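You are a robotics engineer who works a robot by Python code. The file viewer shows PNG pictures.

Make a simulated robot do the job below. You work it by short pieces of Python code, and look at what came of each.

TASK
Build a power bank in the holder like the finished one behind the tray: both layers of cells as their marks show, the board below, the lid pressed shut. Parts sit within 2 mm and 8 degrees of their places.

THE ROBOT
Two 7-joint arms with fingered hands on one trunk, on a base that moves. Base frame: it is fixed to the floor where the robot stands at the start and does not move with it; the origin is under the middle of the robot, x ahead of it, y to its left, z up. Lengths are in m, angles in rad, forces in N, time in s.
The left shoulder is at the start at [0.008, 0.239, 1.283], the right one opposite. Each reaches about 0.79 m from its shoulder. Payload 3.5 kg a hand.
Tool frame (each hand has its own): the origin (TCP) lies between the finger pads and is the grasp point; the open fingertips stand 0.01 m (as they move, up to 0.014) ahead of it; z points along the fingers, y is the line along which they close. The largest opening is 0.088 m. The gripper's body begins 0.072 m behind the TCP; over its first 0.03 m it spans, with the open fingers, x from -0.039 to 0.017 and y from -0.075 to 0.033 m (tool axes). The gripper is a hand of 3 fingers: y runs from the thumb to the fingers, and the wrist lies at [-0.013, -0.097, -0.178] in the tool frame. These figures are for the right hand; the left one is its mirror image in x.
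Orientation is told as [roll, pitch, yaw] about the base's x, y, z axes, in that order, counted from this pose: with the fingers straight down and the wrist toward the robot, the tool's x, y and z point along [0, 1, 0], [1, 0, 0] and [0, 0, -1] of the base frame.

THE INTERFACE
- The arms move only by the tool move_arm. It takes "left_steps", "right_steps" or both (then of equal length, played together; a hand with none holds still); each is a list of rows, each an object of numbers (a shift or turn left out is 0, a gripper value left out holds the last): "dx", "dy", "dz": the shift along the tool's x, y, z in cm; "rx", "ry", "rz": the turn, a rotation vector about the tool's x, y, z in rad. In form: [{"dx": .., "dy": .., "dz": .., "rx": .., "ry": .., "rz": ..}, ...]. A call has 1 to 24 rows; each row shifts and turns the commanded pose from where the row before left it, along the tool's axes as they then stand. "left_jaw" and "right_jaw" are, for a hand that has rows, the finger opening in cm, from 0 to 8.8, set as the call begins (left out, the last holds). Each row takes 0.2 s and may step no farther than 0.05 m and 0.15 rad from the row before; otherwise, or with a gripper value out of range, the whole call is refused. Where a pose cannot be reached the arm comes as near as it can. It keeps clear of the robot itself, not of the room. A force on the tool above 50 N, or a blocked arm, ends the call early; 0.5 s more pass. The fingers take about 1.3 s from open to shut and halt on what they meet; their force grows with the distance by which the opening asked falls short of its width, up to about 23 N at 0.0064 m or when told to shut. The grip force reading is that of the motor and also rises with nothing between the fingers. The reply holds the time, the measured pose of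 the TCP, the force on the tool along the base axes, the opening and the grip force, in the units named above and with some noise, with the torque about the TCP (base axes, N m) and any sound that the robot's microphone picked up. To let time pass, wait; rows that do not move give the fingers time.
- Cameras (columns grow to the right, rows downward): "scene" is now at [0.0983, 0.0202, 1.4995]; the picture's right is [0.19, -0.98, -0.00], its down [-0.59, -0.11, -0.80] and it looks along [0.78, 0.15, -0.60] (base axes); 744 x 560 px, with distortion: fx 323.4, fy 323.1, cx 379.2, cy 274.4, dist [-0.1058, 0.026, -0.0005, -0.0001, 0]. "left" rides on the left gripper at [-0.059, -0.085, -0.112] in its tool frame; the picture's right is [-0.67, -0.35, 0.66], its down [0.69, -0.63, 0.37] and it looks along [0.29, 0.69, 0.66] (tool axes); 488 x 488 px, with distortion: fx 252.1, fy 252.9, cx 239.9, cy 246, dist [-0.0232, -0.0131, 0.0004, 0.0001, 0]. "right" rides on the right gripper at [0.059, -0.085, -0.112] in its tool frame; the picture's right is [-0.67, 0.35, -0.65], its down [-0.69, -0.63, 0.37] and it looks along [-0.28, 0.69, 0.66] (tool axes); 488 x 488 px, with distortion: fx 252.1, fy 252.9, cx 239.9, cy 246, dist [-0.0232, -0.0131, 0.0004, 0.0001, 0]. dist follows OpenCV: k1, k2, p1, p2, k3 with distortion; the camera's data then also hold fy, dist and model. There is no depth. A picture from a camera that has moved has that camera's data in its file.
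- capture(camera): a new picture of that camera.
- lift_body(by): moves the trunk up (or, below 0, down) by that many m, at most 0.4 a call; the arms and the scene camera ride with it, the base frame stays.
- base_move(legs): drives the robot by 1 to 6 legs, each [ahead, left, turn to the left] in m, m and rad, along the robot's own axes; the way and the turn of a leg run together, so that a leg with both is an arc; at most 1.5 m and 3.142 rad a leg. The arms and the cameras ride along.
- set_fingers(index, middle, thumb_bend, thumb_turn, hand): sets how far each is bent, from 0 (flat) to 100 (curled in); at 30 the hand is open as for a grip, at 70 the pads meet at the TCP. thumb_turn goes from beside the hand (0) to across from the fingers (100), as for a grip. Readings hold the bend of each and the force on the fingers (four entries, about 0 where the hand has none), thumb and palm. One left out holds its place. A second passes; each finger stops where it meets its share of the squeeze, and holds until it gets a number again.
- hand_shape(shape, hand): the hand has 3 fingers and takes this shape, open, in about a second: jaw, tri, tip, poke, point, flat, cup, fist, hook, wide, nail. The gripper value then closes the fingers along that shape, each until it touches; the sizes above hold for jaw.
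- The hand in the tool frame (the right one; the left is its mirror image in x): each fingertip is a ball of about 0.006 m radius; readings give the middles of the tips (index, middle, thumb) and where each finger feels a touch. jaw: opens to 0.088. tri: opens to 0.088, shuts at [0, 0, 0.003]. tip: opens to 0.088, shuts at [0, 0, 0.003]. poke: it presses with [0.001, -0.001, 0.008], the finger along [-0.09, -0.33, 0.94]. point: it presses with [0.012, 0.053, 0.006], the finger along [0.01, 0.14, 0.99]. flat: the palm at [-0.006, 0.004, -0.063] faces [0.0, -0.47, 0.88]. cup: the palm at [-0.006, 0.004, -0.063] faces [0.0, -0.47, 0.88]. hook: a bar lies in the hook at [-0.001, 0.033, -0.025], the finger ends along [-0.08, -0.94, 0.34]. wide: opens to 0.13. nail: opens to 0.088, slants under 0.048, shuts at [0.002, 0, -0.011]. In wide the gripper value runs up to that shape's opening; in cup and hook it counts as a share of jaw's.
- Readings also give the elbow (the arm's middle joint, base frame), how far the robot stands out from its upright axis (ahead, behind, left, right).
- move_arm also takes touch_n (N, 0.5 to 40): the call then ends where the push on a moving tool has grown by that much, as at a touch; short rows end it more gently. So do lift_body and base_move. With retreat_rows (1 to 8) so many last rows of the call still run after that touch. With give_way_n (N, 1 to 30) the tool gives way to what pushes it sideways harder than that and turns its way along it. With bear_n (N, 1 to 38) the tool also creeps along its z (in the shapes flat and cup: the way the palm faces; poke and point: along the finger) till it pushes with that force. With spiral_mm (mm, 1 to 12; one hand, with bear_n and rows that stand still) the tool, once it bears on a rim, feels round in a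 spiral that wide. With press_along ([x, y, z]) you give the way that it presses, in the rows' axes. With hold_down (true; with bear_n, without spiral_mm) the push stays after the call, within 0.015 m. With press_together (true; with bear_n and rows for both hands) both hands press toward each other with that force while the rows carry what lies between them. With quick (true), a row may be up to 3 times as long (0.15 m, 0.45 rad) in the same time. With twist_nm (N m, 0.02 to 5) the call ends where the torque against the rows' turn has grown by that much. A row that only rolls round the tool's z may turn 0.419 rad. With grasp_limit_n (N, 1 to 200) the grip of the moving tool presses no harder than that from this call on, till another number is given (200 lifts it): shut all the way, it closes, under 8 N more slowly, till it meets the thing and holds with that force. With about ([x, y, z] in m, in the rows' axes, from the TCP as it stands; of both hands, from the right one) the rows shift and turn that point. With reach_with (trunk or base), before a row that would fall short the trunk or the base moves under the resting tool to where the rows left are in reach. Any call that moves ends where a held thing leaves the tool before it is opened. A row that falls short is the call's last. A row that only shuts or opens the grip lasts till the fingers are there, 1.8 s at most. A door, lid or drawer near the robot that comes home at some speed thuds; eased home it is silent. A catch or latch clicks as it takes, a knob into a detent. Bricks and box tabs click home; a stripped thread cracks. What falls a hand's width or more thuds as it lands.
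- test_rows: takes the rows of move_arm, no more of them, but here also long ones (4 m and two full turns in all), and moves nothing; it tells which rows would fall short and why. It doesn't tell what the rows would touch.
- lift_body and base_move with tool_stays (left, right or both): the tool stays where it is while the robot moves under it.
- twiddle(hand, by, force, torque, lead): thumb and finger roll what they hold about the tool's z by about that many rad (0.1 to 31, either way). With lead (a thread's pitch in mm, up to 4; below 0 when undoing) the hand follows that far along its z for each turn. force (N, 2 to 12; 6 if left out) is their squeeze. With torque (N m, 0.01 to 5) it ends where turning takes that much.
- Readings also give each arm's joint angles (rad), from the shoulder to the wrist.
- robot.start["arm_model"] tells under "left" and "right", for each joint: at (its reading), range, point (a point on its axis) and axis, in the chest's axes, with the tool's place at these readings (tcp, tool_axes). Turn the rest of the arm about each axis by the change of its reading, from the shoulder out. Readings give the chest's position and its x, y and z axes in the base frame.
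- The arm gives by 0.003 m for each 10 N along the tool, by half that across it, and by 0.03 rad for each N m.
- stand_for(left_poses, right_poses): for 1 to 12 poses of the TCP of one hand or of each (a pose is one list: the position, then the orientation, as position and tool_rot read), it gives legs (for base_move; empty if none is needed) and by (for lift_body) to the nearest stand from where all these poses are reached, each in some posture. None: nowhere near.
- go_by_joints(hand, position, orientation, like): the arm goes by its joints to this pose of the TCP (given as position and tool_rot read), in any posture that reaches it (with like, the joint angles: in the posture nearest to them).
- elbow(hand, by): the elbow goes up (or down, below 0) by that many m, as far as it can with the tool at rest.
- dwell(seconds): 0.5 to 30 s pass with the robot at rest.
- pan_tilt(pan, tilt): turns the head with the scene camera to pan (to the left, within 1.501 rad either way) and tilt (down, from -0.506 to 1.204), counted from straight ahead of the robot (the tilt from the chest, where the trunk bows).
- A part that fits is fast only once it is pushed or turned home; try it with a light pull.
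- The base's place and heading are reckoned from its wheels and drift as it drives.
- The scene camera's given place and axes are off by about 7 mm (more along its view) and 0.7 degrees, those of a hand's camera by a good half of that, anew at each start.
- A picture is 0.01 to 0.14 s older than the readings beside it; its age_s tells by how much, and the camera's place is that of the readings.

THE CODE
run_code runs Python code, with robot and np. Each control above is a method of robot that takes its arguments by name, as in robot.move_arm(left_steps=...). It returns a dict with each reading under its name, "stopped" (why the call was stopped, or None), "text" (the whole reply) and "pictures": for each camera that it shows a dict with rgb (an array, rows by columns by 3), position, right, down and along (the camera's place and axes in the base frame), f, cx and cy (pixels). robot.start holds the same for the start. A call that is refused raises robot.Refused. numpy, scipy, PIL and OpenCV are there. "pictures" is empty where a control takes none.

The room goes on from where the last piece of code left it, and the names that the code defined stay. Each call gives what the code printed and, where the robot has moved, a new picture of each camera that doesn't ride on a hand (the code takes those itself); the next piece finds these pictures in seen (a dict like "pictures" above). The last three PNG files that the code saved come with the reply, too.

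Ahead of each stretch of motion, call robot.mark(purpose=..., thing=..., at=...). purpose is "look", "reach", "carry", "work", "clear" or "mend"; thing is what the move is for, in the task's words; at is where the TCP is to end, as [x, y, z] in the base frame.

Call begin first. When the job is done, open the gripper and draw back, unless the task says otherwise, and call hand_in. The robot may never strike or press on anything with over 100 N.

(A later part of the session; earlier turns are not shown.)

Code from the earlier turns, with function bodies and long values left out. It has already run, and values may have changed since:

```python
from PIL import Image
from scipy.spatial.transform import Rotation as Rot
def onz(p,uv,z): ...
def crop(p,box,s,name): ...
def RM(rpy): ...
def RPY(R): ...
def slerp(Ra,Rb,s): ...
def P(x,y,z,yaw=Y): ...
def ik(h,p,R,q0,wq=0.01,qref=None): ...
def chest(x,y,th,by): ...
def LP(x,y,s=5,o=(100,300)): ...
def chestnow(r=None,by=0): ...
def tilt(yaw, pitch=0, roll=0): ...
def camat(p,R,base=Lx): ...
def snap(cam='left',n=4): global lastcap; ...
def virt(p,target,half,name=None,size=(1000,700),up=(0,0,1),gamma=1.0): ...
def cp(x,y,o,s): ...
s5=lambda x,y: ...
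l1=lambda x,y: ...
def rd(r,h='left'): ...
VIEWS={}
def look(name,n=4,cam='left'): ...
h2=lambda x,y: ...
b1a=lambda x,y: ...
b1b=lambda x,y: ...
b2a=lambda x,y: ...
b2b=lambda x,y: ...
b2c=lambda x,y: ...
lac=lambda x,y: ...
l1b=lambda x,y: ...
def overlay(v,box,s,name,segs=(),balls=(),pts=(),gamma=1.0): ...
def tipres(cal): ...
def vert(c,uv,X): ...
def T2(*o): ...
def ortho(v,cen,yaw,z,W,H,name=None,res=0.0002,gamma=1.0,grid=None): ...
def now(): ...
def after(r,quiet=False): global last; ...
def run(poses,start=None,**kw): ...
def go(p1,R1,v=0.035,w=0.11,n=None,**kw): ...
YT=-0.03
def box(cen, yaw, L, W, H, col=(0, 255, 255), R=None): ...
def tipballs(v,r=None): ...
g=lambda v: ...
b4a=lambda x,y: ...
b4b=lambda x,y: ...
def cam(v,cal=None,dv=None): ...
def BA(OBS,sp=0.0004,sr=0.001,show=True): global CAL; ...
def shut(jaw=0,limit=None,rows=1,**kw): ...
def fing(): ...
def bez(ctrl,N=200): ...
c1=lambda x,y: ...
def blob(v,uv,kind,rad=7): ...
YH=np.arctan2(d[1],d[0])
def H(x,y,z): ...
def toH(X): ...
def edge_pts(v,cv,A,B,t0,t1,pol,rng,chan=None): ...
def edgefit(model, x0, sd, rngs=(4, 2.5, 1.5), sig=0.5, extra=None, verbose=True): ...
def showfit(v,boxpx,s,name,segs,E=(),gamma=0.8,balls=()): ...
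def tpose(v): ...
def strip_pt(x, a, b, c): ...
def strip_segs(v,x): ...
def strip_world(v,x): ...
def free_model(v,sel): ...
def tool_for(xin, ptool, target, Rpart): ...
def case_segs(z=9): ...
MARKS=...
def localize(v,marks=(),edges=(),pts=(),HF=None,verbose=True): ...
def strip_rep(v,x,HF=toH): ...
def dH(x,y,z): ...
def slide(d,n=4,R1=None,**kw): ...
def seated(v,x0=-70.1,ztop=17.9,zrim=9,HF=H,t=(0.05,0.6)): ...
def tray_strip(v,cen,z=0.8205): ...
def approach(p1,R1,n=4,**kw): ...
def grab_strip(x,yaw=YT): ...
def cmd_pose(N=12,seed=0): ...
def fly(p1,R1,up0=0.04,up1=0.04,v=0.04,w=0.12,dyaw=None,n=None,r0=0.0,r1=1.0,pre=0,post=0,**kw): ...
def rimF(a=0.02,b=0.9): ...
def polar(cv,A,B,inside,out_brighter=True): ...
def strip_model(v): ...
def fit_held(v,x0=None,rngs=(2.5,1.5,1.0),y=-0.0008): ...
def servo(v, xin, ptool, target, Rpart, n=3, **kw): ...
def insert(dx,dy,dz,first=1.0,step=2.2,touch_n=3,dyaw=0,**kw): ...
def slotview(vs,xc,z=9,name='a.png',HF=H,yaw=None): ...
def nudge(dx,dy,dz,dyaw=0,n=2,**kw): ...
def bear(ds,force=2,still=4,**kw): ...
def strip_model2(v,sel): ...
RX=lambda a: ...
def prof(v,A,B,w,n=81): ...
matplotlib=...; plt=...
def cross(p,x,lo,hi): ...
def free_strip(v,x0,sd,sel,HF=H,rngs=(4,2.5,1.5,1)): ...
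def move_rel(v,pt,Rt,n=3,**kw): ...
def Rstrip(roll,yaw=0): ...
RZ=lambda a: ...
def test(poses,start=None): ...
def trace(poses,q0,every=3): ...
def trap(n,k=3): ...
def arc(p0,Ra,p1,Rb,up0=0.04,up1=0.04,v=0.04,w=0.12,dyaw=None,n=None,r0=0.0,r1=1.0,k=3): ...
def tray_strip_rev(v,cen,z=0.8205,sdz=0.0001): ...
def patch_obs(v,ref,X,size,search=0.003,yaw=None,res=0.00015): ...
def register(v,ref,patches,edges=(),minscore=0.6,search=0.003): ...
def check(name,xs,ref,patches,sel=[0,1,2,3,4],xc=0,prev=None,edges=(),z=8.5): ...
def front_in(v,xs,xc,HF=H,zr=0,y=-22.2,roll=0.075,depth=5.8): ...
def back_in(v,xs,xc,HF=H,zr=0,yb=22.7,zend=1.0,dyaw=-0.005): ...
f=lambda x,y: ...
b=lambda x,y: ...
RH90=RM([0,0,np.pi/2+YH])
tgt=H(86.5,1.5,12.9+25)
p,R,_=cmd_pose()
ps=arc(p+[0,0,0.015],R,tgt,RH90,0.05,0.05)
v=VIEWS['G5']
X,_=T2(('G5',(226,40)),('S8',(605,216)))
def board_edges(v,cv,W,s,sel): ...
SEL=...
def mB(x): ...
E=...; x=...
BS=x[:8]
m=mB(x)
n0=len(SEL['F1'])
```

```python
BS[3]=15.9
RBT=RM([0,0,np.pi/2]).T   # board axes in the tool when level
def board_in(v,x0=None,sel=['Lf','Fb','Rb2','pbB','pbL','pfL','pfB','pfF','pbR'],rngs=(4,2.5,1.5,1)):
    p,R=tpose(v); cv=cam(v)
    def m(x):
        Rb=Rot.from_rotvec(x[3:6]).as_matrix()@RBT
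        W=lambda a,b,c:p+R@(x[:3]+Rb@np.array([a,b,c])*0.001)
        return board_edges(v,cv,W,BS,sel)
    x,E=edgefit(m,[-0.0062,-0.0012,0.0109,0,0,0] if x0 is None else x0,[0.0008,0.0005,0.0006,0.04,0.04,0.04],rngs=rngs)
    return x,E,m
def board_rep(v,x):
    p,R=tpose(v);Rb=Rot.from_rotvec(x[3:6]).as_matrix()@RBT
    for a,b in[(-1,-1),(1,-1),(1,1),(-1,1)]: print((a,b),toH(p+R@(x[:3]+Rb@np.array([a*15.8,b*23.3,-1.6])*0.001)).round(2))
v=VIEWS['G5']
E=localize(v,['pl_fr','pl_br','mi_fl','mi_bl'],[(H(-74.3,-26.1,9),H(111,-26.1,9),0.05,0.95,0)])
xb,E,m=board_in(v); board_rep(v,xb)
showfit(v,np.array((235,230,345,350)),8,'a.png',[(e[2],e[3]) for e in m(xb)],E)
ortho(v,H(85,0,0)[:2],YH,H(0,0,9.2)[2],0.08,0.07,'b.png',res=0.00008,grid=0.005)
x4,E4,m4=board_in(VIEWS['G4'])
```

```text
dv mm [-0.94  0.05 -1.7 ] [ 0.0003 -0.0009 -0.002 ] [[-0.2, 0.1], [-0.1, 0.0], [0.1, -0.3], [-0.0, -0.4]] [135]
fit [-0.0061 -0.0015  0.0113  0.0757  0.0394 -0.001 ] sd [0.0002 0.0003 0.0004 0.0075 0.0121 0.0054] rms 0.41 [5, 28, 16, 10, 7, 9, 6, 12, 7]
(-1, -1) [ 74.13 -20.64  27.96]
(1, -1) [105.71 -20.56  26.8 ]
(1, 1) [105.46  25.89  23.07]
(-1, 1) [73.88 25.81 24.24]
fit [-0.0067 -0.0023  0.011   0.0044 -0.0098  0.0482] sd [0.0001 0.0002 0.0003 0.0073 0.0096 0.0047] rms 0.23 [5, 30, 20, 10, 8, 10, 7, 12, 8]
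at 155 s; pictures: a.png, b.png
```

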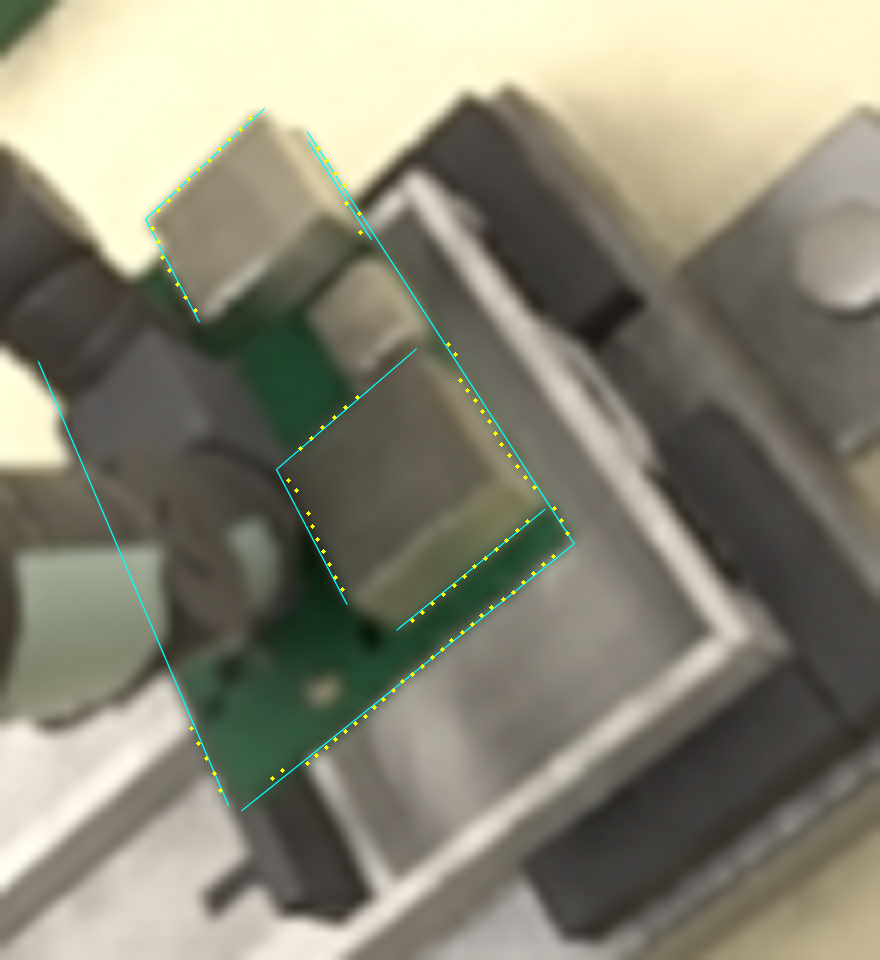

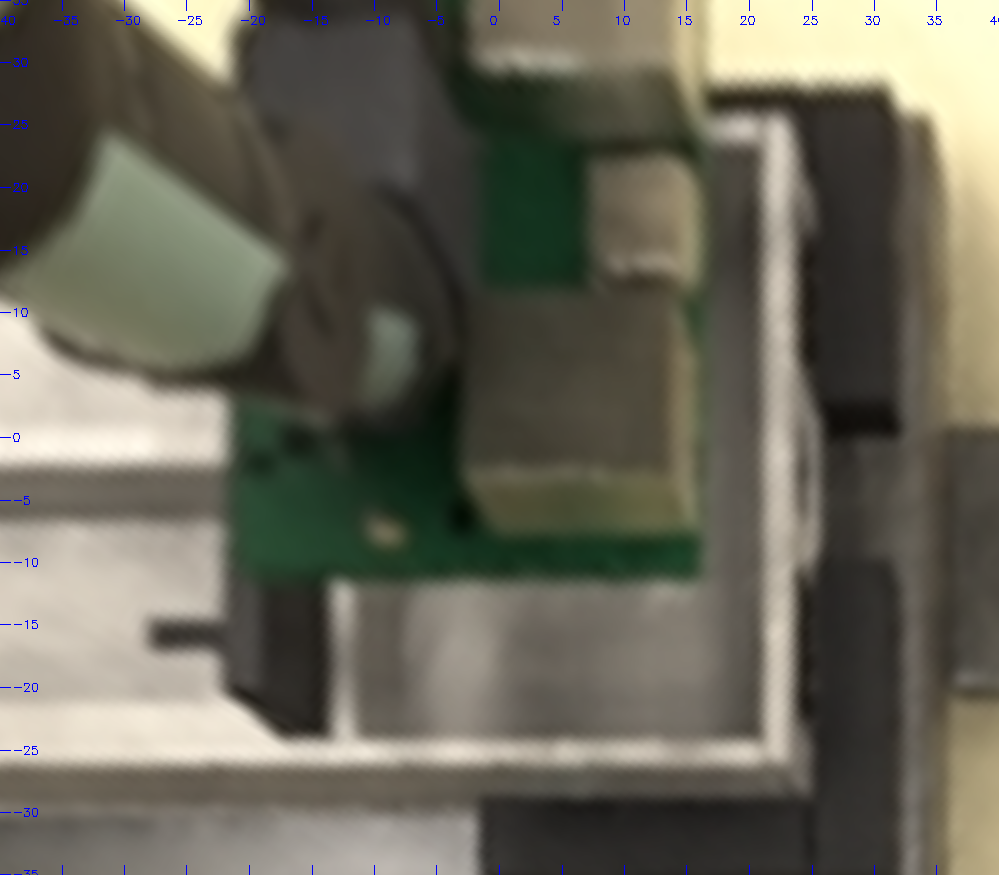

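```python
xb,E,m=board_in(v,xb,sel=['Lf','Fb','Rb2','pbB','pbL','pfB','pfF','pbR','pfFt','pbFt'],rngs=(1.5,1,0.8)); board_rep(v,xb)
pt,Rt=tool_for(xb,xb[:3],H(90.2,-0.3,13.5),RH90); print(toH(pt),RPY(Rt))
servo(v,xb,xb[:3],H(90.2,-0.3,13.5),RH90,n=5,touch_n=2.5); fing()
v=look('G6',5)
E=localize(v,['pl_fr','pl_br','mi_fl','mi_bl'],[(H(-74.3,-26.1,9),H(111,-26.1,9),0.05,0.95,0)])
xb,E,m=board_in(v,xb,sel=['Lf','Fb','Rb2','pbB','pbL','pfB','pfF','pfFt','pbFt'],rngs=(1.5,1,0.8)); board_rep(v,xb)
showfit(v,np.array((225,220,335,340)),8,'a.png',[(e[2],e[3]) for e in m(xb)],E)
ortho(v,H(85,0,0)[:2],YH,H(0,0,9.2)[2],0.08,0.07,'b.png',res=0.00008,grid=0.005)
```

```text
fit [-0.0062 -0.0021  0.0111  0.1027 -0.001   0.0073] sd [0.0002 0.0003 0.0004 0.0067 0.0123 0.0059] rms 0.38 [5, 28, 16, 10, 6, 6, 12, 7, 13, 11]
(-1, -1) [ 74.12 -21.04  28.24]
(1, -1) [105.71 -21.17  28.36]
(1, 1) [105.93  25.16  23.38]
(-1, 1) [74.33 25.29 23.26]
[83.9683  0.5808 24.7087] [ 0.0006 -0.1027  1.4962]
t 155.9 stop: None p [0.4617 0.6351 0.8371] rpy [ 0.0019 -0.1039  1.4928] F [0.6, -0.5, 0.4] M [-0.01, 0.0, -0.01] w 0.0092 g 8.3 elb [0.19, 0.6558, 1.046]
   > left_touch: [[-0.0005, 0.0064, 0.0032], -, [-0.0012, -0.0063, 0.0019]]
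tips [[-0.0011, 0.0092, 0.0029], [0.0072, -0.0016, -0.0488], [-0.001, -0.011, 0.0014]] ff [7.0, 0.1, 0.0, 0.0, 7.0, 0.1] q [1.178, 0.339, -1.304, 1.534, 1.299, -2.33, 2.883]
dv mm [-1.82  1.13 -1.16] [ 0.0003 -0.0007 -0.0017] [[-0.1, 0.0], [-0.1, 0.2], [0.0, -0.5], [0.0, -0.5]] [140]
fit [-0.0071 -0.0034  0.0092  0.1199  0.0328 -0.0132] sd [0.0002 0.0003 0.0005 0.0077 0.0127 0.0064] rms 0.35 [5, 31, 19, 10, 6, 6, 13, 10, 9]
(-1, -1) [ 75.97 -25.4   14.95]
(1, -1) [107.54 -24.86  13.9 ]
(1, 1) [106.73  21.73  13.19]
(-1, 1) [75.15 21.19 14.24]
at 156 s; pictures: scene, a.png, b.png
```

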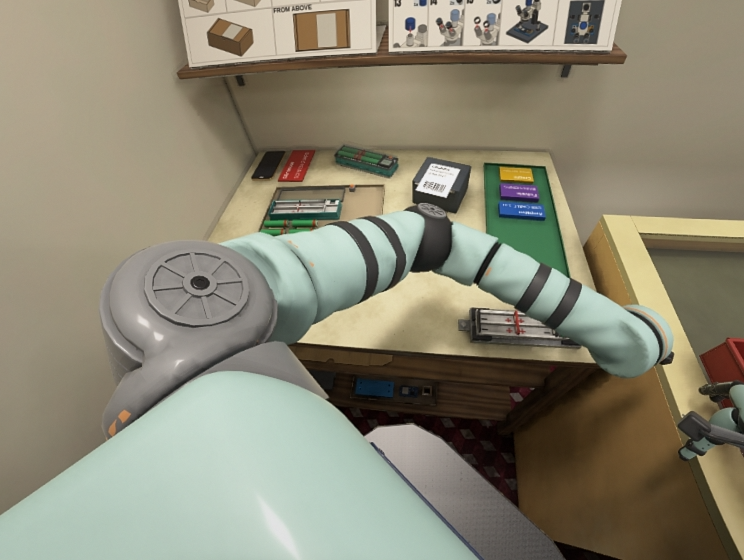

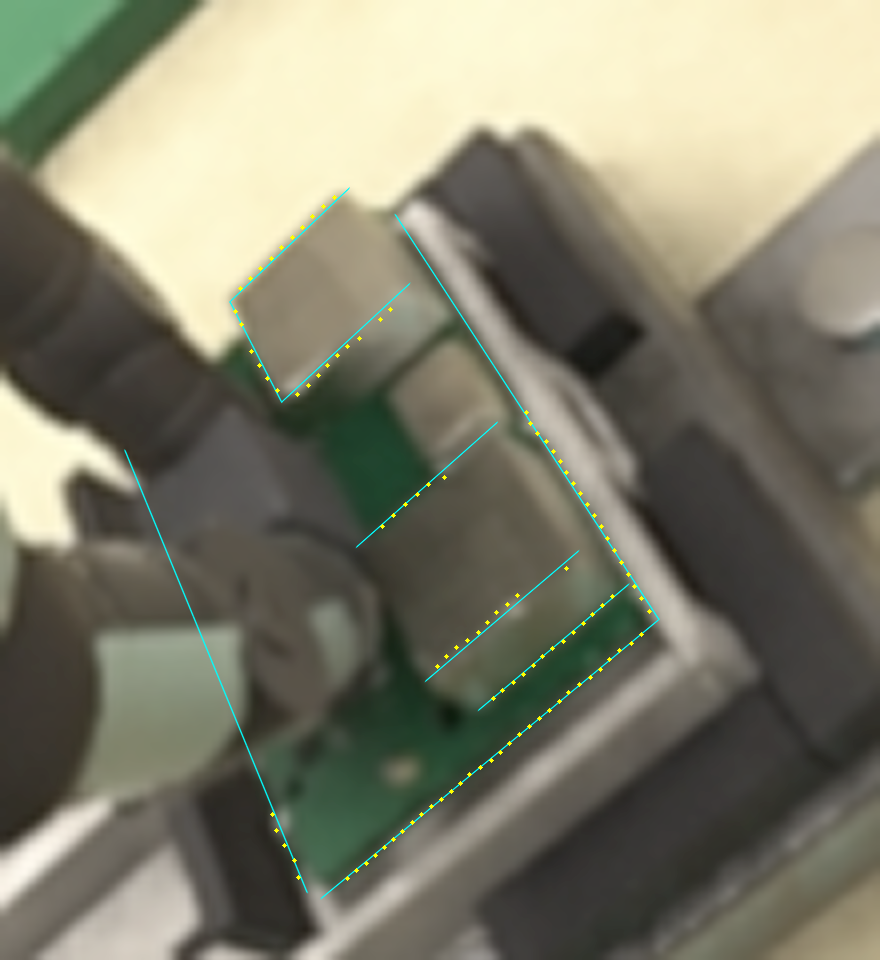

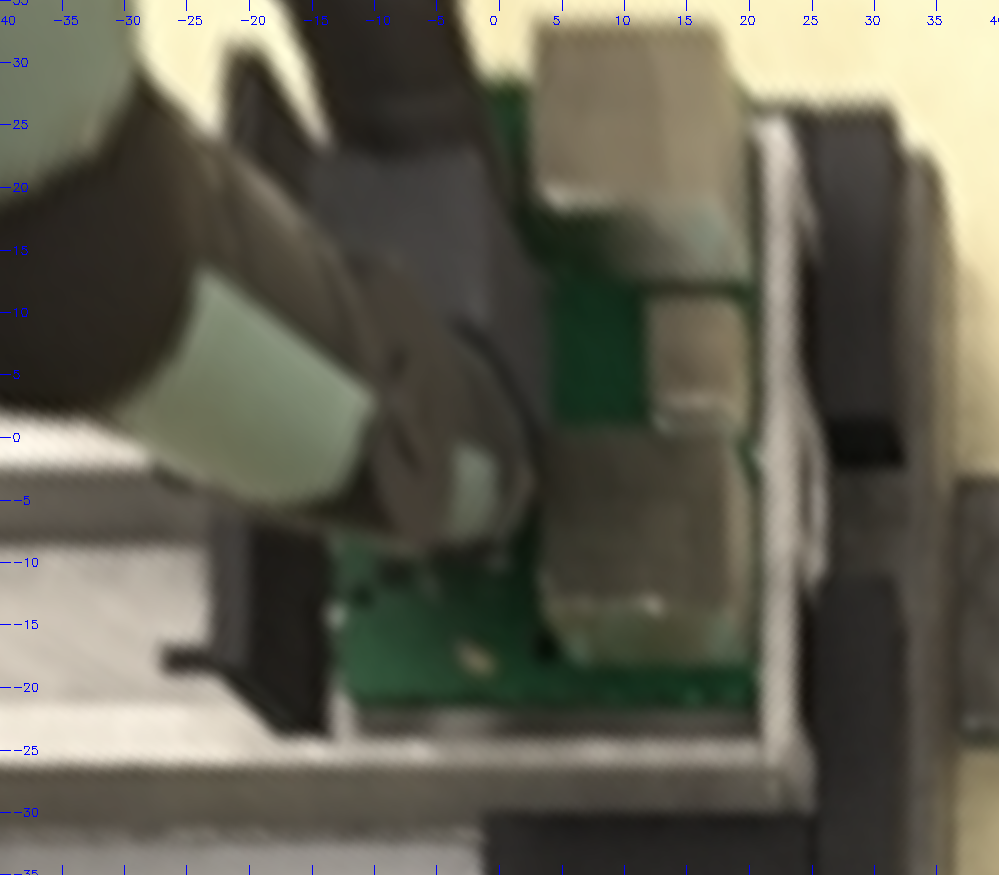

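```python
def board_joint(vs,sels,x0,sd):
    def m(x):
        out=[]
        for v,sel in zip(vs,sels):
            p,R=tpose(v); Rb=Rot.from_rotvec(x[3:6]).as_matrix()@RBT
            W=lambda a,b,c,p=p,R=R,Rb=Rb:p+R@(x[:3]+Rb@np.array([a,b,c])*0.001)
            out+=board_edges(v,cam(v),W,BS,sel)
        return out
    x,E=edgefit(m,x0,sd,rngs=(1.5,1,0.8)); return x,E,m
xb,E,m=board_joint([VIEWS['G5'],VIEWS['G6']],[['Lf','Fb','pbB','pbL','pfB','pfF','pbR','Rb2'],['Lf','Fb','pbB','pbL','pfB','pfF']],[-0.0062,-0.0017,0.011,0.09,0.01,0],[0.0003,0.00015,0.00015,0.04,0.04,0.04])
board_rep(VIEWS['G6'],xb)
v=VIEWS['G6'];p,R=tpose(v);Rb=Rot.from_rotvec(xb[3:6]).as_matrix()@RBT
sg=box(p+R@xb[:3],0,0.0316,0.0466,0.0016,R=R@Rb)+box(H(89.8,-0.3,9.2),YH,0.0326,0.0478,0,(255,0,0))
overlay(v,(225,220,335,340),8,'a.png',segs=sg)
crop(v,(225,220,335,340),8,'b.png')
```

```text
fit [-0.0062 -0.002   0.011   0.088  -0.0078  0.0154] sd [0.0001 0.0001 0.0001 0.0043 0.0104 0.005 ] rms 0.27 [5, 27, 10, 7, 6, 12, 7, 15, 5, 30, 10, 7, 6, 12]
(-1, -1) [ 74.41 -23.27  11.96]
(1, -1) [106.   -23.69  12.14]
(1, 1) [106.62  22.9   12.9 ]
(-1, 1) [75.03 23.32 12.72]
at 156 s; pictures: a.png, b.png
```

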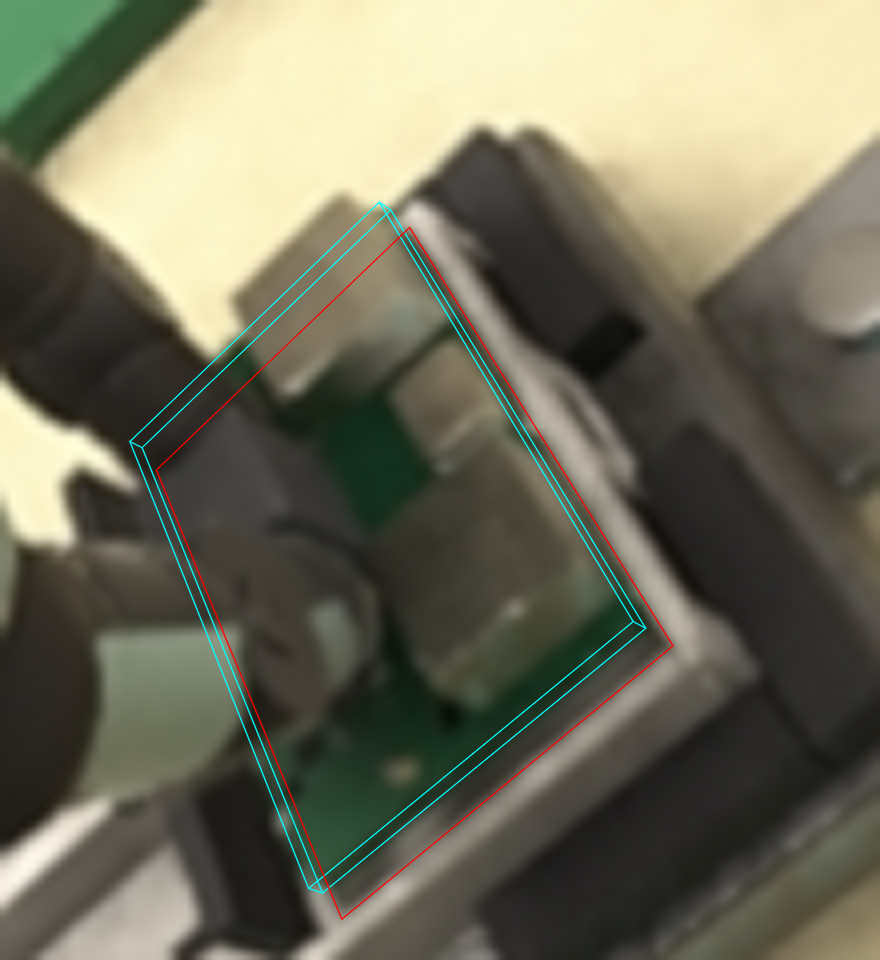

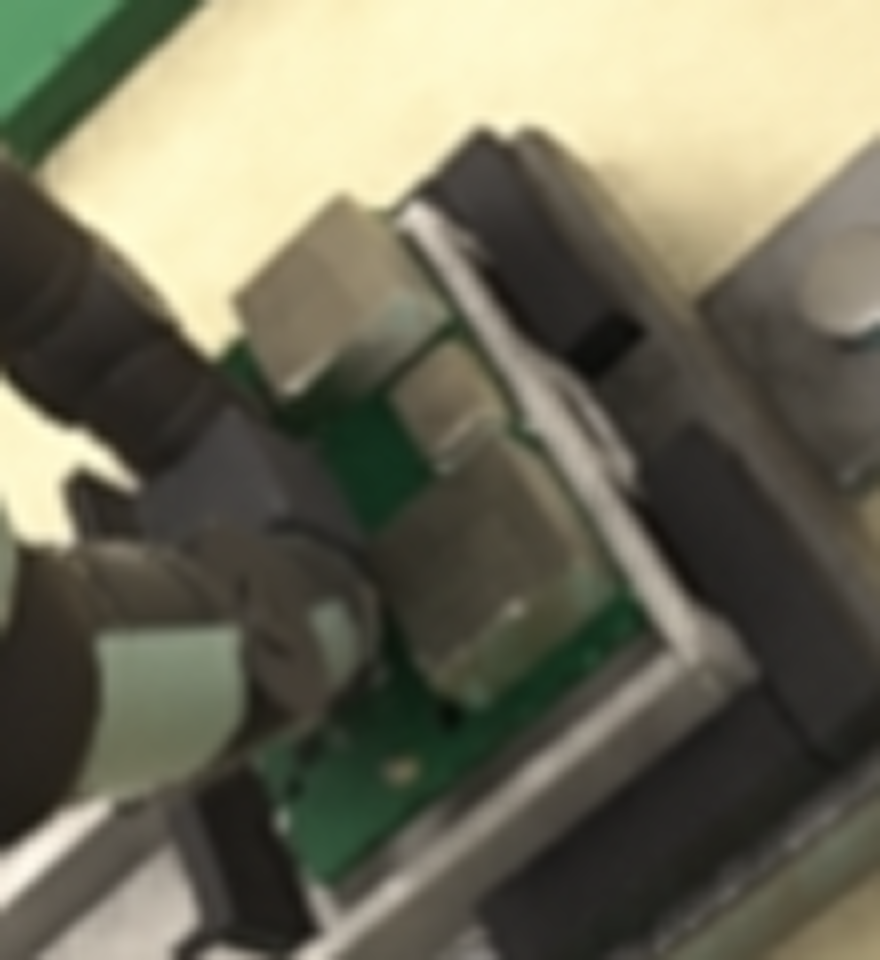

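```python
insert(-0.9,-0.1,6.5,first=0.8,step=1.5,touch_n=1.5,dyaw=0.011); fing()
v=look('G7',5)
E=localize(v,['pl_fr','pl_br','mi_fl','mi_bl'],[(H(-74.3,-26.1,9),H(111,-26.1,9),0.05,0.95,0)])
board_rep(v,xb)
p,R=tpose(v)
sg=box(p+R@xb[:3],0,0.0316,0.0466,0.0016,R=R@Rb)+box(H(89.8,-0.3,9.2),YH,0.0326,0.0478,0,(255,0,0))
overlay(v,(225,220,335,340),8,'a.png',segs=sg)
crop(v,(225,220,335,340),8,'b.png')
```

```text
t 157.3 stop: stopped in row 5 (left hand): the force on the tool changed by as much as was asked; the commanded pose now lies on the row's line, as far along as the tool got p [0.4604 0.6356 0.8328] rpy [ 0.0027 -0.103   1.5025] F [0.2, -0.2, 0.3] M [-0.01, -0.02, 0.0] w 0.0092 g 8.0 elb [0.1894, 0.6587, 1.045]
   > left_touch: [[-0.001, 0.0062, 0.0031], -, [-0.001, -0.0061, 0.0024]]
   > stopped in row 5 (left hand): the force on the tool changed by as much as was asked; the commanded pose now lies on the row's line, as far along as the tool got
moved [-1.32  0.39 -4.34] at [84.8 -0.1 22. ]
tips [[-0.0011, 0.0092, 0.0029], [0.0072, -0.0016, -0.0488], [-0.0012, -0.0091, 0.0012]] ff [7.1, 0.0, 0.0, 0.0, 7.1, 0.0] q [1.173, 0.332, -1.304, 1.524, 1.295, -2.328, 2.889]
dv mm [-0.74  0.22 -0.43] [ 0.0005 -0.0001 -0.0021] [[-0.1, -0.1], [-0.1, 0.4], [-0.1, -0.4], [0.0, -0.5]] [139]
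(-1, -1) [ 74.37 -23.89   8.38]
(1, -1) [105.97 -24.02   8.52]
(1, 1) [106.16  22.58   9.24]
(-1, 1) [74.56 22.7   9.1 ]
at 157 s; pictures: scene, a.png, b.png
```

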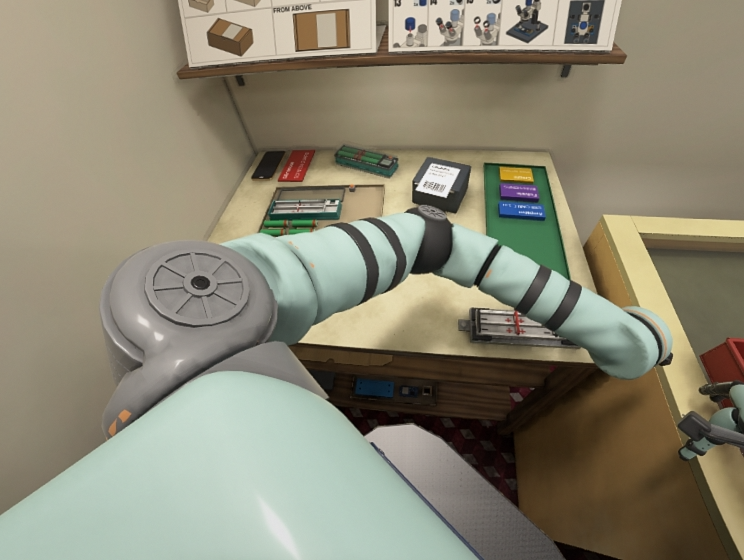

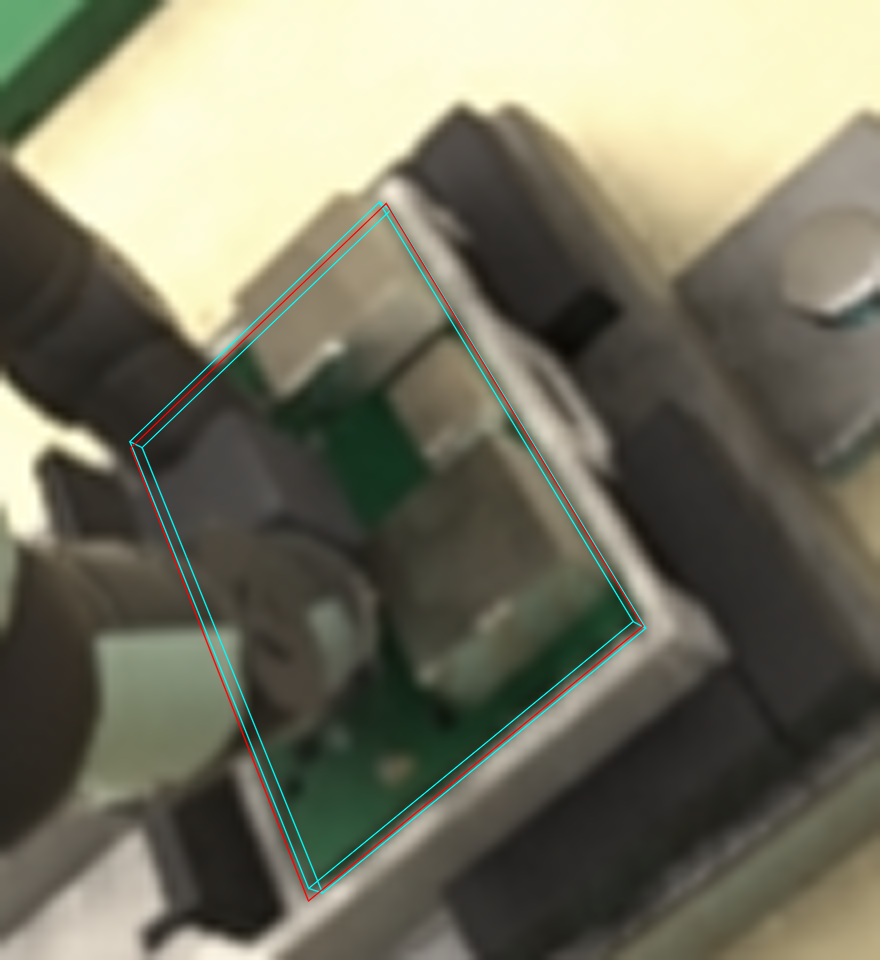

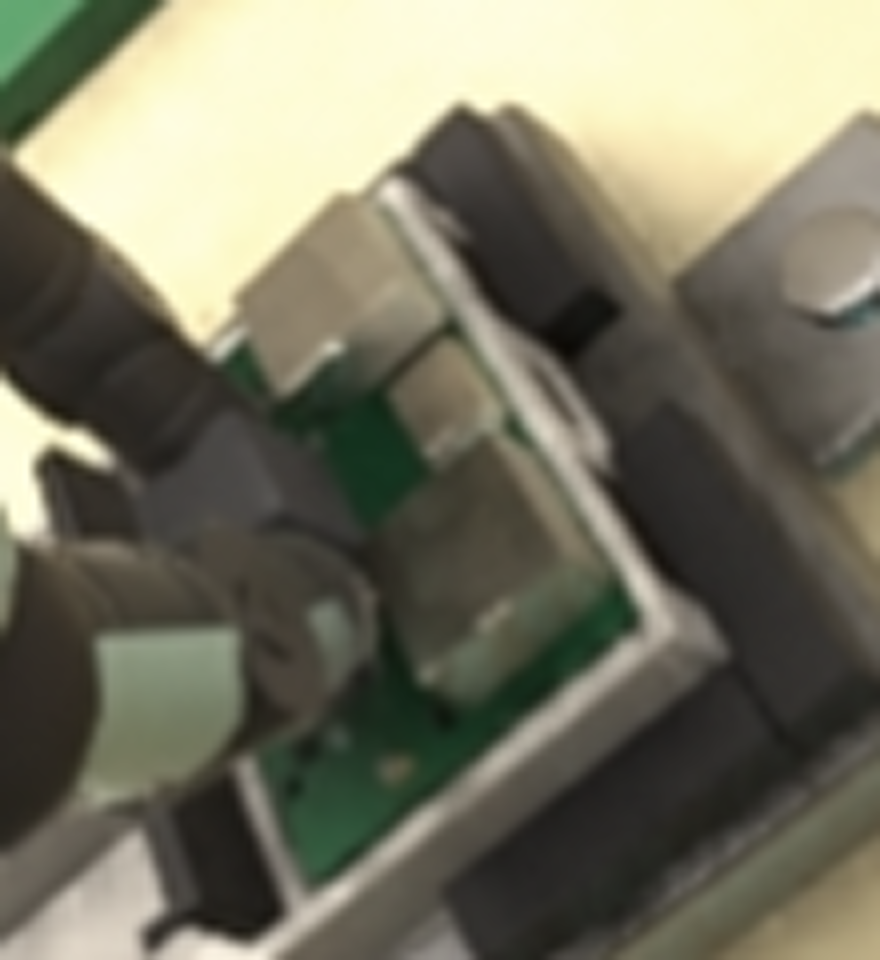

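```python
insert(-0.4,0.3,8.2,first=0.5,step=1.6,touch_n=2.5); fing()
v=look('G8',5)
E=localize(v,['pl_fr','pl_br','mi_fl','mi_bl'],[(H(-74.3,-26.1,9),H(111,-26.1,9),0.05,0.95,0)])
board_rep(v,xb)
p,R=tpose(v)
sg=box(p+R@xb[:3],0,0.0316,0.0466,0.0016,R=R@Rb)+box(H(89.8,-0.3,9.2),YH,0.0326,0.0478,0,(255,0,0))
overlay(v,(215,210,325,330),8,'a.png',segs=sg)
crop(v,(215,210,325,330),8,'b.png')
```

```text
t 158.2 stop: stopped in row 2 (left hand): the force on the tool changed by as much as was asked; the commanded pose now lies on the row's line, as far along as the tool got p [0.4604 0.6358 0.8329] rpy [ 0.0025 -0.1026  1.5028] F [0.2, -0.6, 1.8] M [-0.07, -0.03, 0.05] w 0.0076 g 8.0 elb [0.1894, 0.6587, 1.045]
   > left_touch: [[-0.0011, 0.0055, 0.0031], -, [-0.0006, -0.0071, 0.0037]]
   > stopped in row 2 (left hand): the force on the tool changed by as much as was asked; the commanded pose now lies on the row's line, as far along as the tool got
moved [-0.03  0.24  0.15] at [84.8  0.1 22.1]
tips [[-0.0011, 0.0092, 0.0029], [0.0072, -0.0016, -0.0488], [-0.0002, -0.0106, 0.0011]] ff [7.0, 0.1, 0.0, 0.0, 9.0, 0.0] q [1.173, 0.332, -1.304, 1.522, 1.293, -2.325, 2.885]
dv mm [-0.89  0.08 -0.46] [ 0.0002 -0.0001 -0.0021] [[-0.1, -0.0], [-0.0, 0.3], [-0.1, -0.4], [0.0, -0.6]] [140]
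(-1, -1) [ 74.21 -23.81   8.52]
(1, -1) [105.81 -23.92   8.66]
(1, 1) [105.98  22.67   9.35]
(-1, 1) [74.38 22.79  9.21]
at 158 s; pictures: scene, a.png, b.png
```

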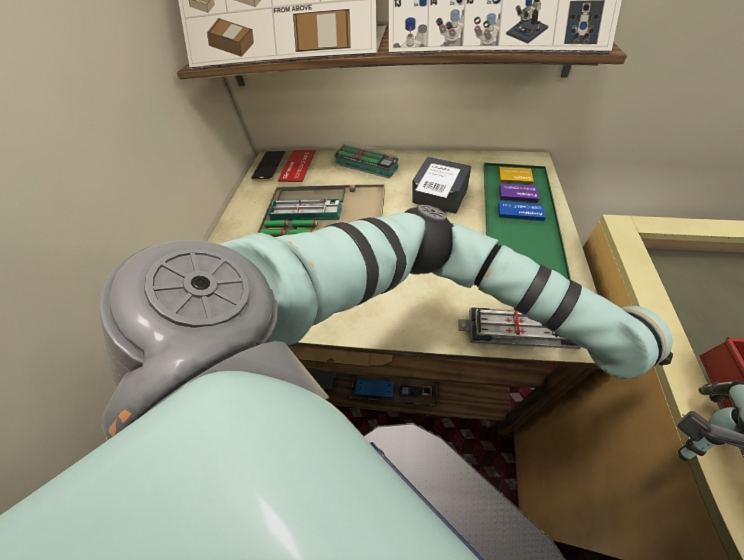

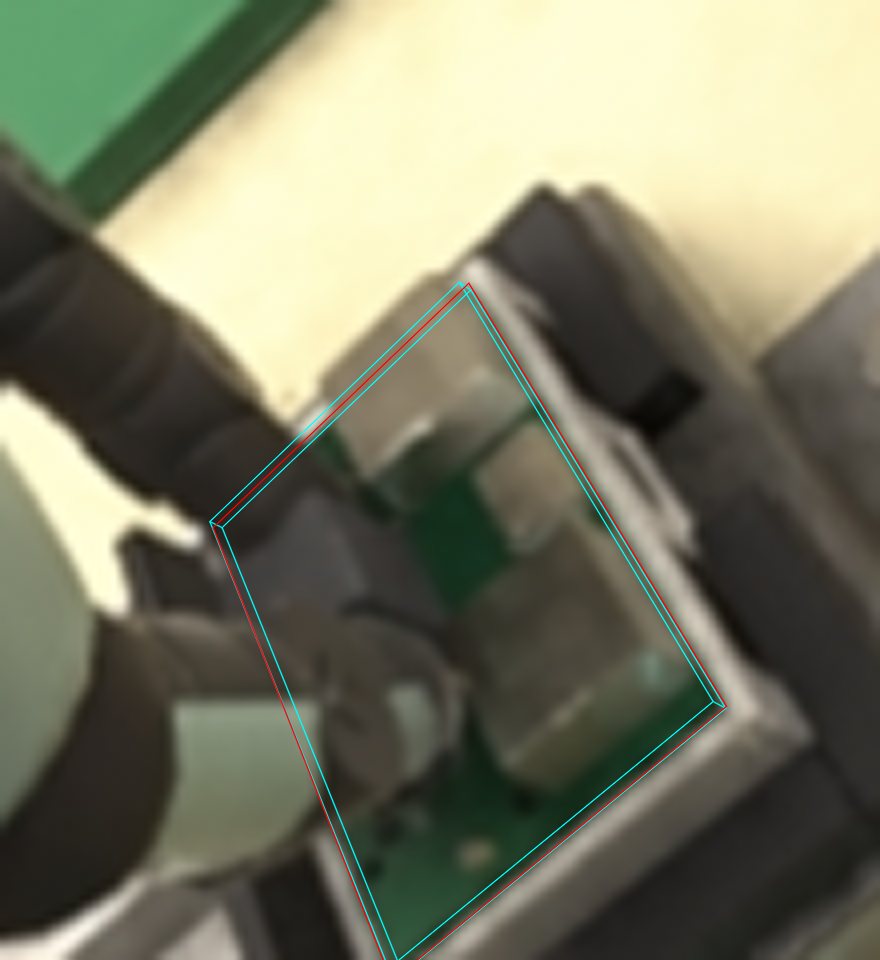

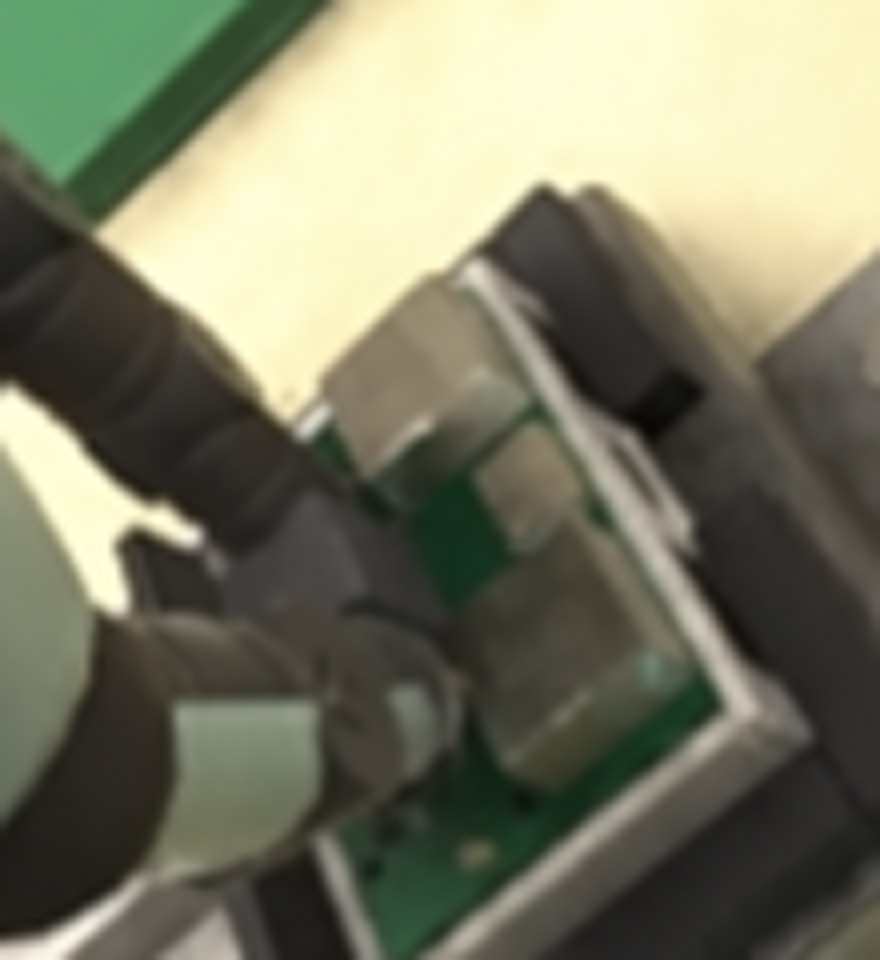

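```python
ims=[ortho(VIEWS[k],H(90,0,0)[:2],YH,H(0,0,9.2)[2],0.044,0.066,None,res=0.00008,grid=0.002) for k in('G6','G7','G8')]
Image.fromarray(np.hstack(ims)).save('a.png')
import matplotlib; matplotlib.use('Agg'); import matplotlib.pyplot as plt
fig,ax=plt.subplots(2,2,figsize=(14,9))
for k in('G5','G6','G7','G8'):
    im=ortho(VIEWS[k],H(90,0,0)[:2],YH,H(0,0,9.2)[2],0.044,0.066,None,res=0.0001).astype(float)
    xs=90+(np.arange(im.shape[1])-(im.shape[1]-1)/2)*0.1; ys=-(np.arange(im.shape[0])-(im.shape[0]-1)/2)*0.1
    for a,(x0,x1) in zip(ax[0],[(78,86),(96,104)]):
        mk=(ys>-30)&(ys<-18); a.plot(ys[mk],im[mk][:,(xs>x0)&(xs<x1),0].mean(1),label=k); a.grid(True); a.legend()
    mk=(xs>102); ax[1,0].plot(xs[mk],im[(ys>-22)&(ys<-15)][:,mk,0].mean(0),label=k); ax[1,0].grid(True)
    mk=(xs<78); ax[1,1].plot(xs[mk],im[(ys>-22)&(ys<-17)][:,mk,0].mean(0),label=k); ax[1,1].grid(True)
plt.savefig('b.png',dpi=80); plt.close()
```

```text
Traceback (most recent call last):
  File "code121", line 3, in <module>
    import matplotlib; matplotlib.use('Agg'); import matplotlib.pyplot as plt
    ^^^^^^^^^^^^^^^^^
ModuleNotFoundError: No module named 'matplotlib'
at 158 s; pictures: a.png
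```

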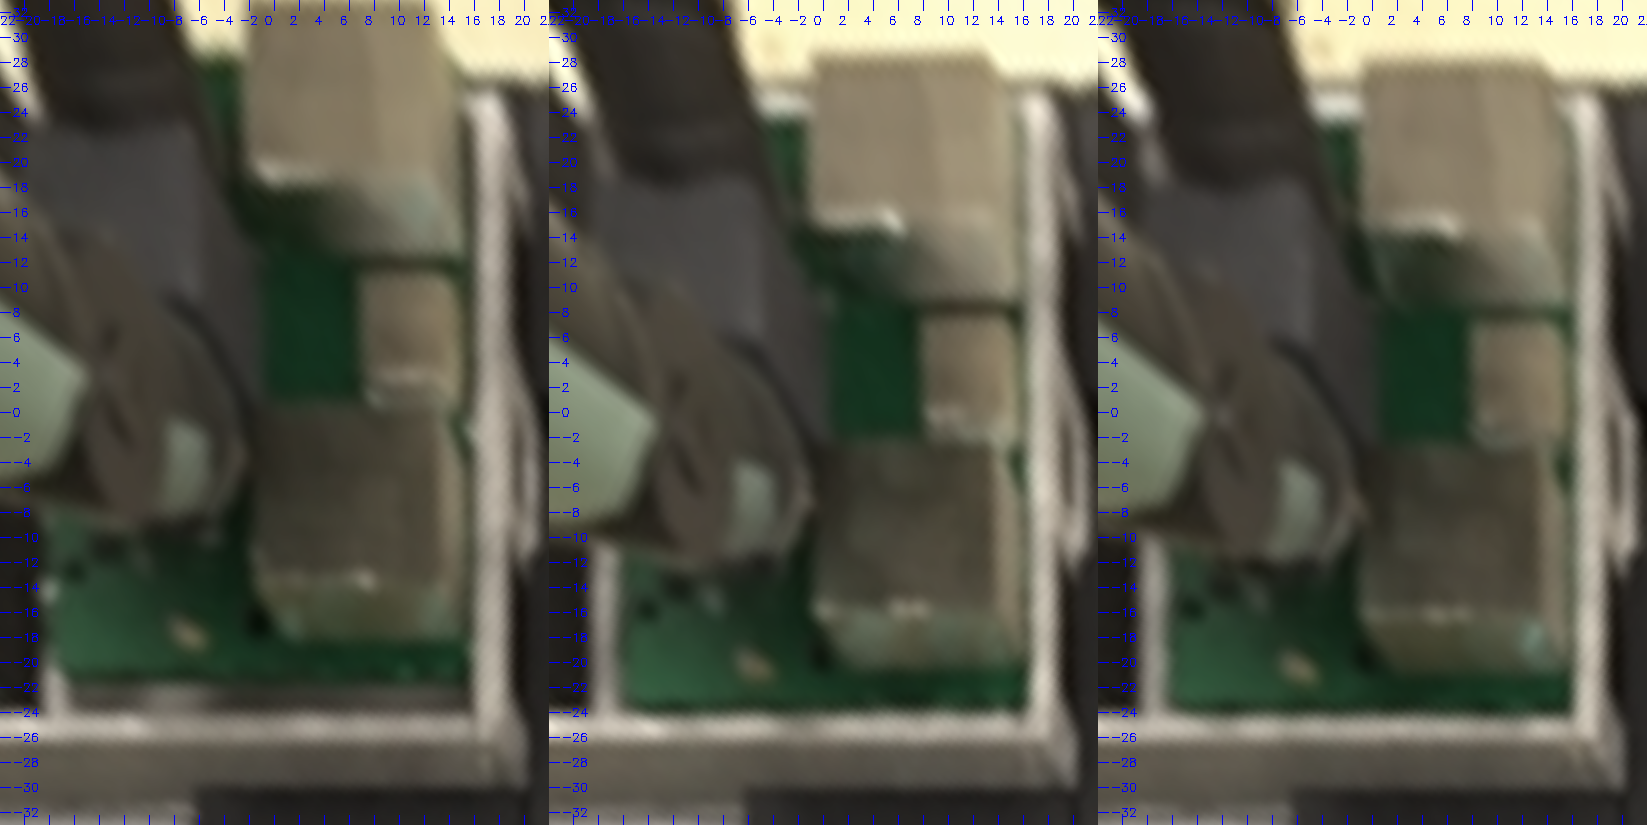

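```python
p,R=now()
run([(p+dH(0,0.5,0.6),R),(p+dH(-0.1,0.9,0.3),R)]+[(p+dH(-0.1,0.8,-z),R) for z in(1.0,2.5,4.2,6,7.6)],(p,R),touch_n=3); fing()
v=look('G9',5)
E=localize(v,['pl_fr','pl_br','mi_fl','mi_bl'],[(H(-74.3,-26.1,9),H(111,-26.1,9),0.05,0.95,0)])
board_rep(v,xb)
ims=[ortho(VIEWS[k],H(90,0,0)[:2],YH,H(0,0,9.2)[2],0.044,0.066,None,res=0.00008,grid=0.002) for k in('G8','G9')]
Image.fromarray(np.hstack(ims)).save('a.png')
```

```text
t 160.0 stop: None p [0.4587 0.6365 0.8259] rpy [ 0.0026 -0.1032  1.5029] F [0.0, 0.1, -0.1] M [0.01, 0.0, -0.02] w 0.0091 g 8.1 elb [0.1883, 0.6536, 1.0415]
   > left_touch: [[-0.0017, 0.0052, 0.0033], -, [-0.0008, -0.0071, 0.0018]]
tips [[-0.0011, 0.0092, 0.0029], [0.0072, -0.0016, -0.0488], [-0.0005, -0.0105, 0.003]] ff [7.2, 0.0, 0.1, 0.0, 7.3, 0.0] q [1.162, 0.332, -1.312, 1.515, 1.269, -2.302, 2.875]
dv mm [-0.91  0.12 -0.92] [ 0.0006 -0.0002 -0.0035] [[-0.1, -0.1], [-0.2, 0.5], [-0.1, -0.5], [0.1, -0.5]] [144]
(-1, -1) [ 72.39 -23.22   0.99]
(1, -1) [103.99 -23.38   1.14]
(1, 1) [104.22  23.21   1.87]
(-1, 1) [72.62 23.37  1.73]
at 160 s; pictures: scene, a.png
```

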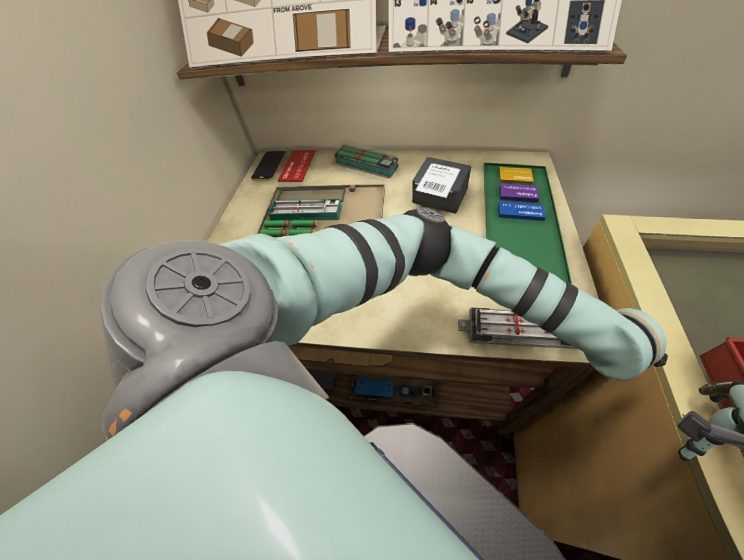

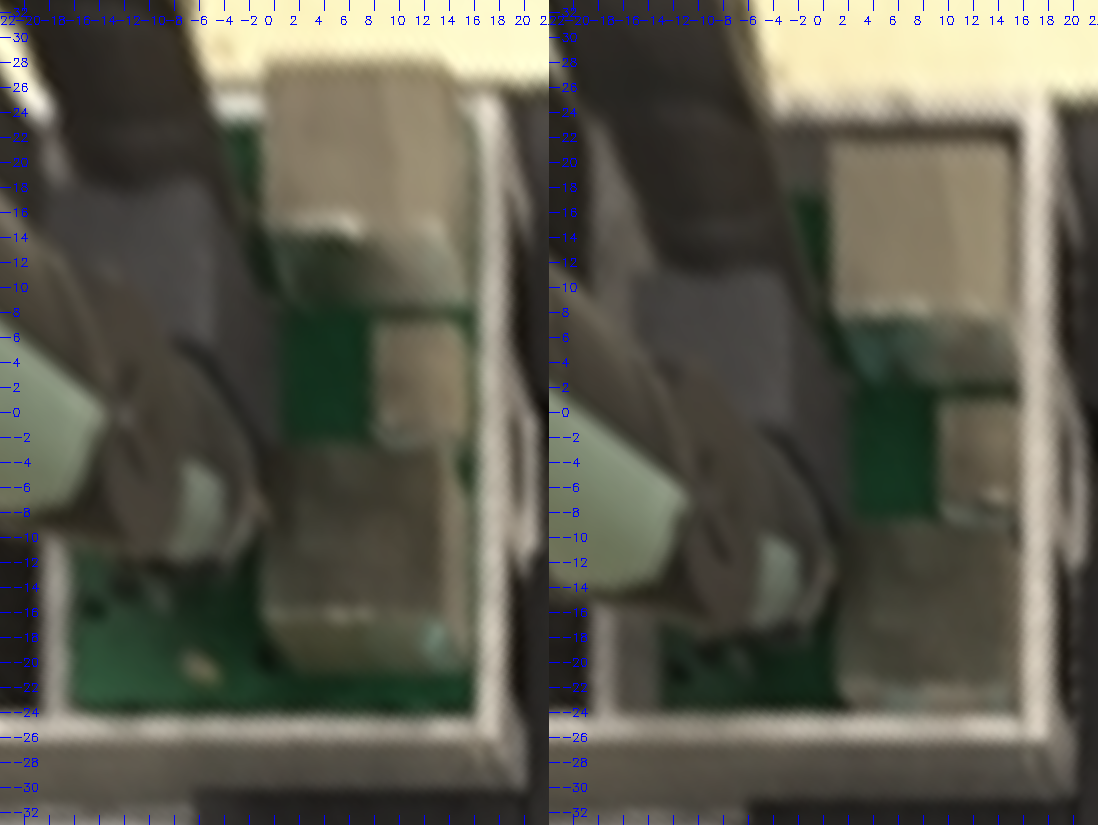

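```python
insert(0.6,0,1.6,first=0.8,step=0.8,touch_n=2.5)
robot.mark(purpose='clear',thing='board',at=H(80,0,55).round(4).tolist())
shut(1.5); fing()
p,R=now()
run([(p+[0,0,0.006],R),(p+[0,0,0.018],slerp(R,RH90,0.3)),(p+[-0.002,0,0.032],slerp(R,RH90,0.7)),(p+[-0.005,0,0.042],RH90)],(p,R))
v=look('G10',5)
E=localize(v,['pl_fr','pl_br','mi_fl','mi_bl'],[(H(-74.3,-26.1,9),H(111,-26.1,9),0.05,0.95,0)])
sg=box(H(89.8,-0.3,1.6),YH,0.0316,0.0466,0)
overlay(v,(225,230,345,350),8,'a.png',segs=sg)
crop(v,(0,0,488,488),2,'b.png')
crop(VIEWS['G2'],(100,300,300,488),5,'c.png')
```

```text
t 160.7 stop: None p [0.4602 0.6369 0.8237] rpy [ 0.0026 -0.1021  1.5033] F [-0.5, -0.3, 0.0] M [0.01, 0.03, 0.0] w 0.0091 g 8.1 elb [0.1894, 0.6514, 1.04]
   > left_touch: [[-0.0018, 0.005, 0.0029], -, [-0.0011, -0.0061, 0.0017]]
moved [ 1.52  0.49 -2.21] at [84.5  1.1 12.9]
t 162.0 stop: None p [0.4602 0.6369 0.8238] rpy [ 0.0026 -0.1019  1.5033] F [-0.7, -0.5, 0.0] M [0.01, 0.05, -0.02] w 0.0162 g 0.0 elb [0.1894, 0.6514, 1.04]
   > left_mean force: [0.0, 0.12, -0.03]
tips [[-0.0015, 0.0131, 0.0033], [0.0077, -0.0035, -0.0459], [-0.0001, -0.0123, 0.0012]] ff [0.0, 0.1, 0.0, 0.1, 0.1, 0.0] q [1.162, 0.328, -1.314, 1.504, 1.26, -2.292, 2.866]
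t 163.3 stop: None p [0.4558 0.6364 0.8653] rpy [-0.002   0.0036  1.493 ] F [0.7, 1.2, -0.1] M [0.03, -0.01, -0.02] w 0.0174 g 0.1 elb [0.1798, 0.6705, 1.0593]
dv mm [-1.    0.33 -1.42] [ 0.0002 -0.0006 -0.0027] [[-0.2, 0.1], [-0.1, 0.1], [-0.0, -0.2], [0.1, -0.5]] [131]
at 163 s; pictures: scene, a.png, b.png, c.png
```

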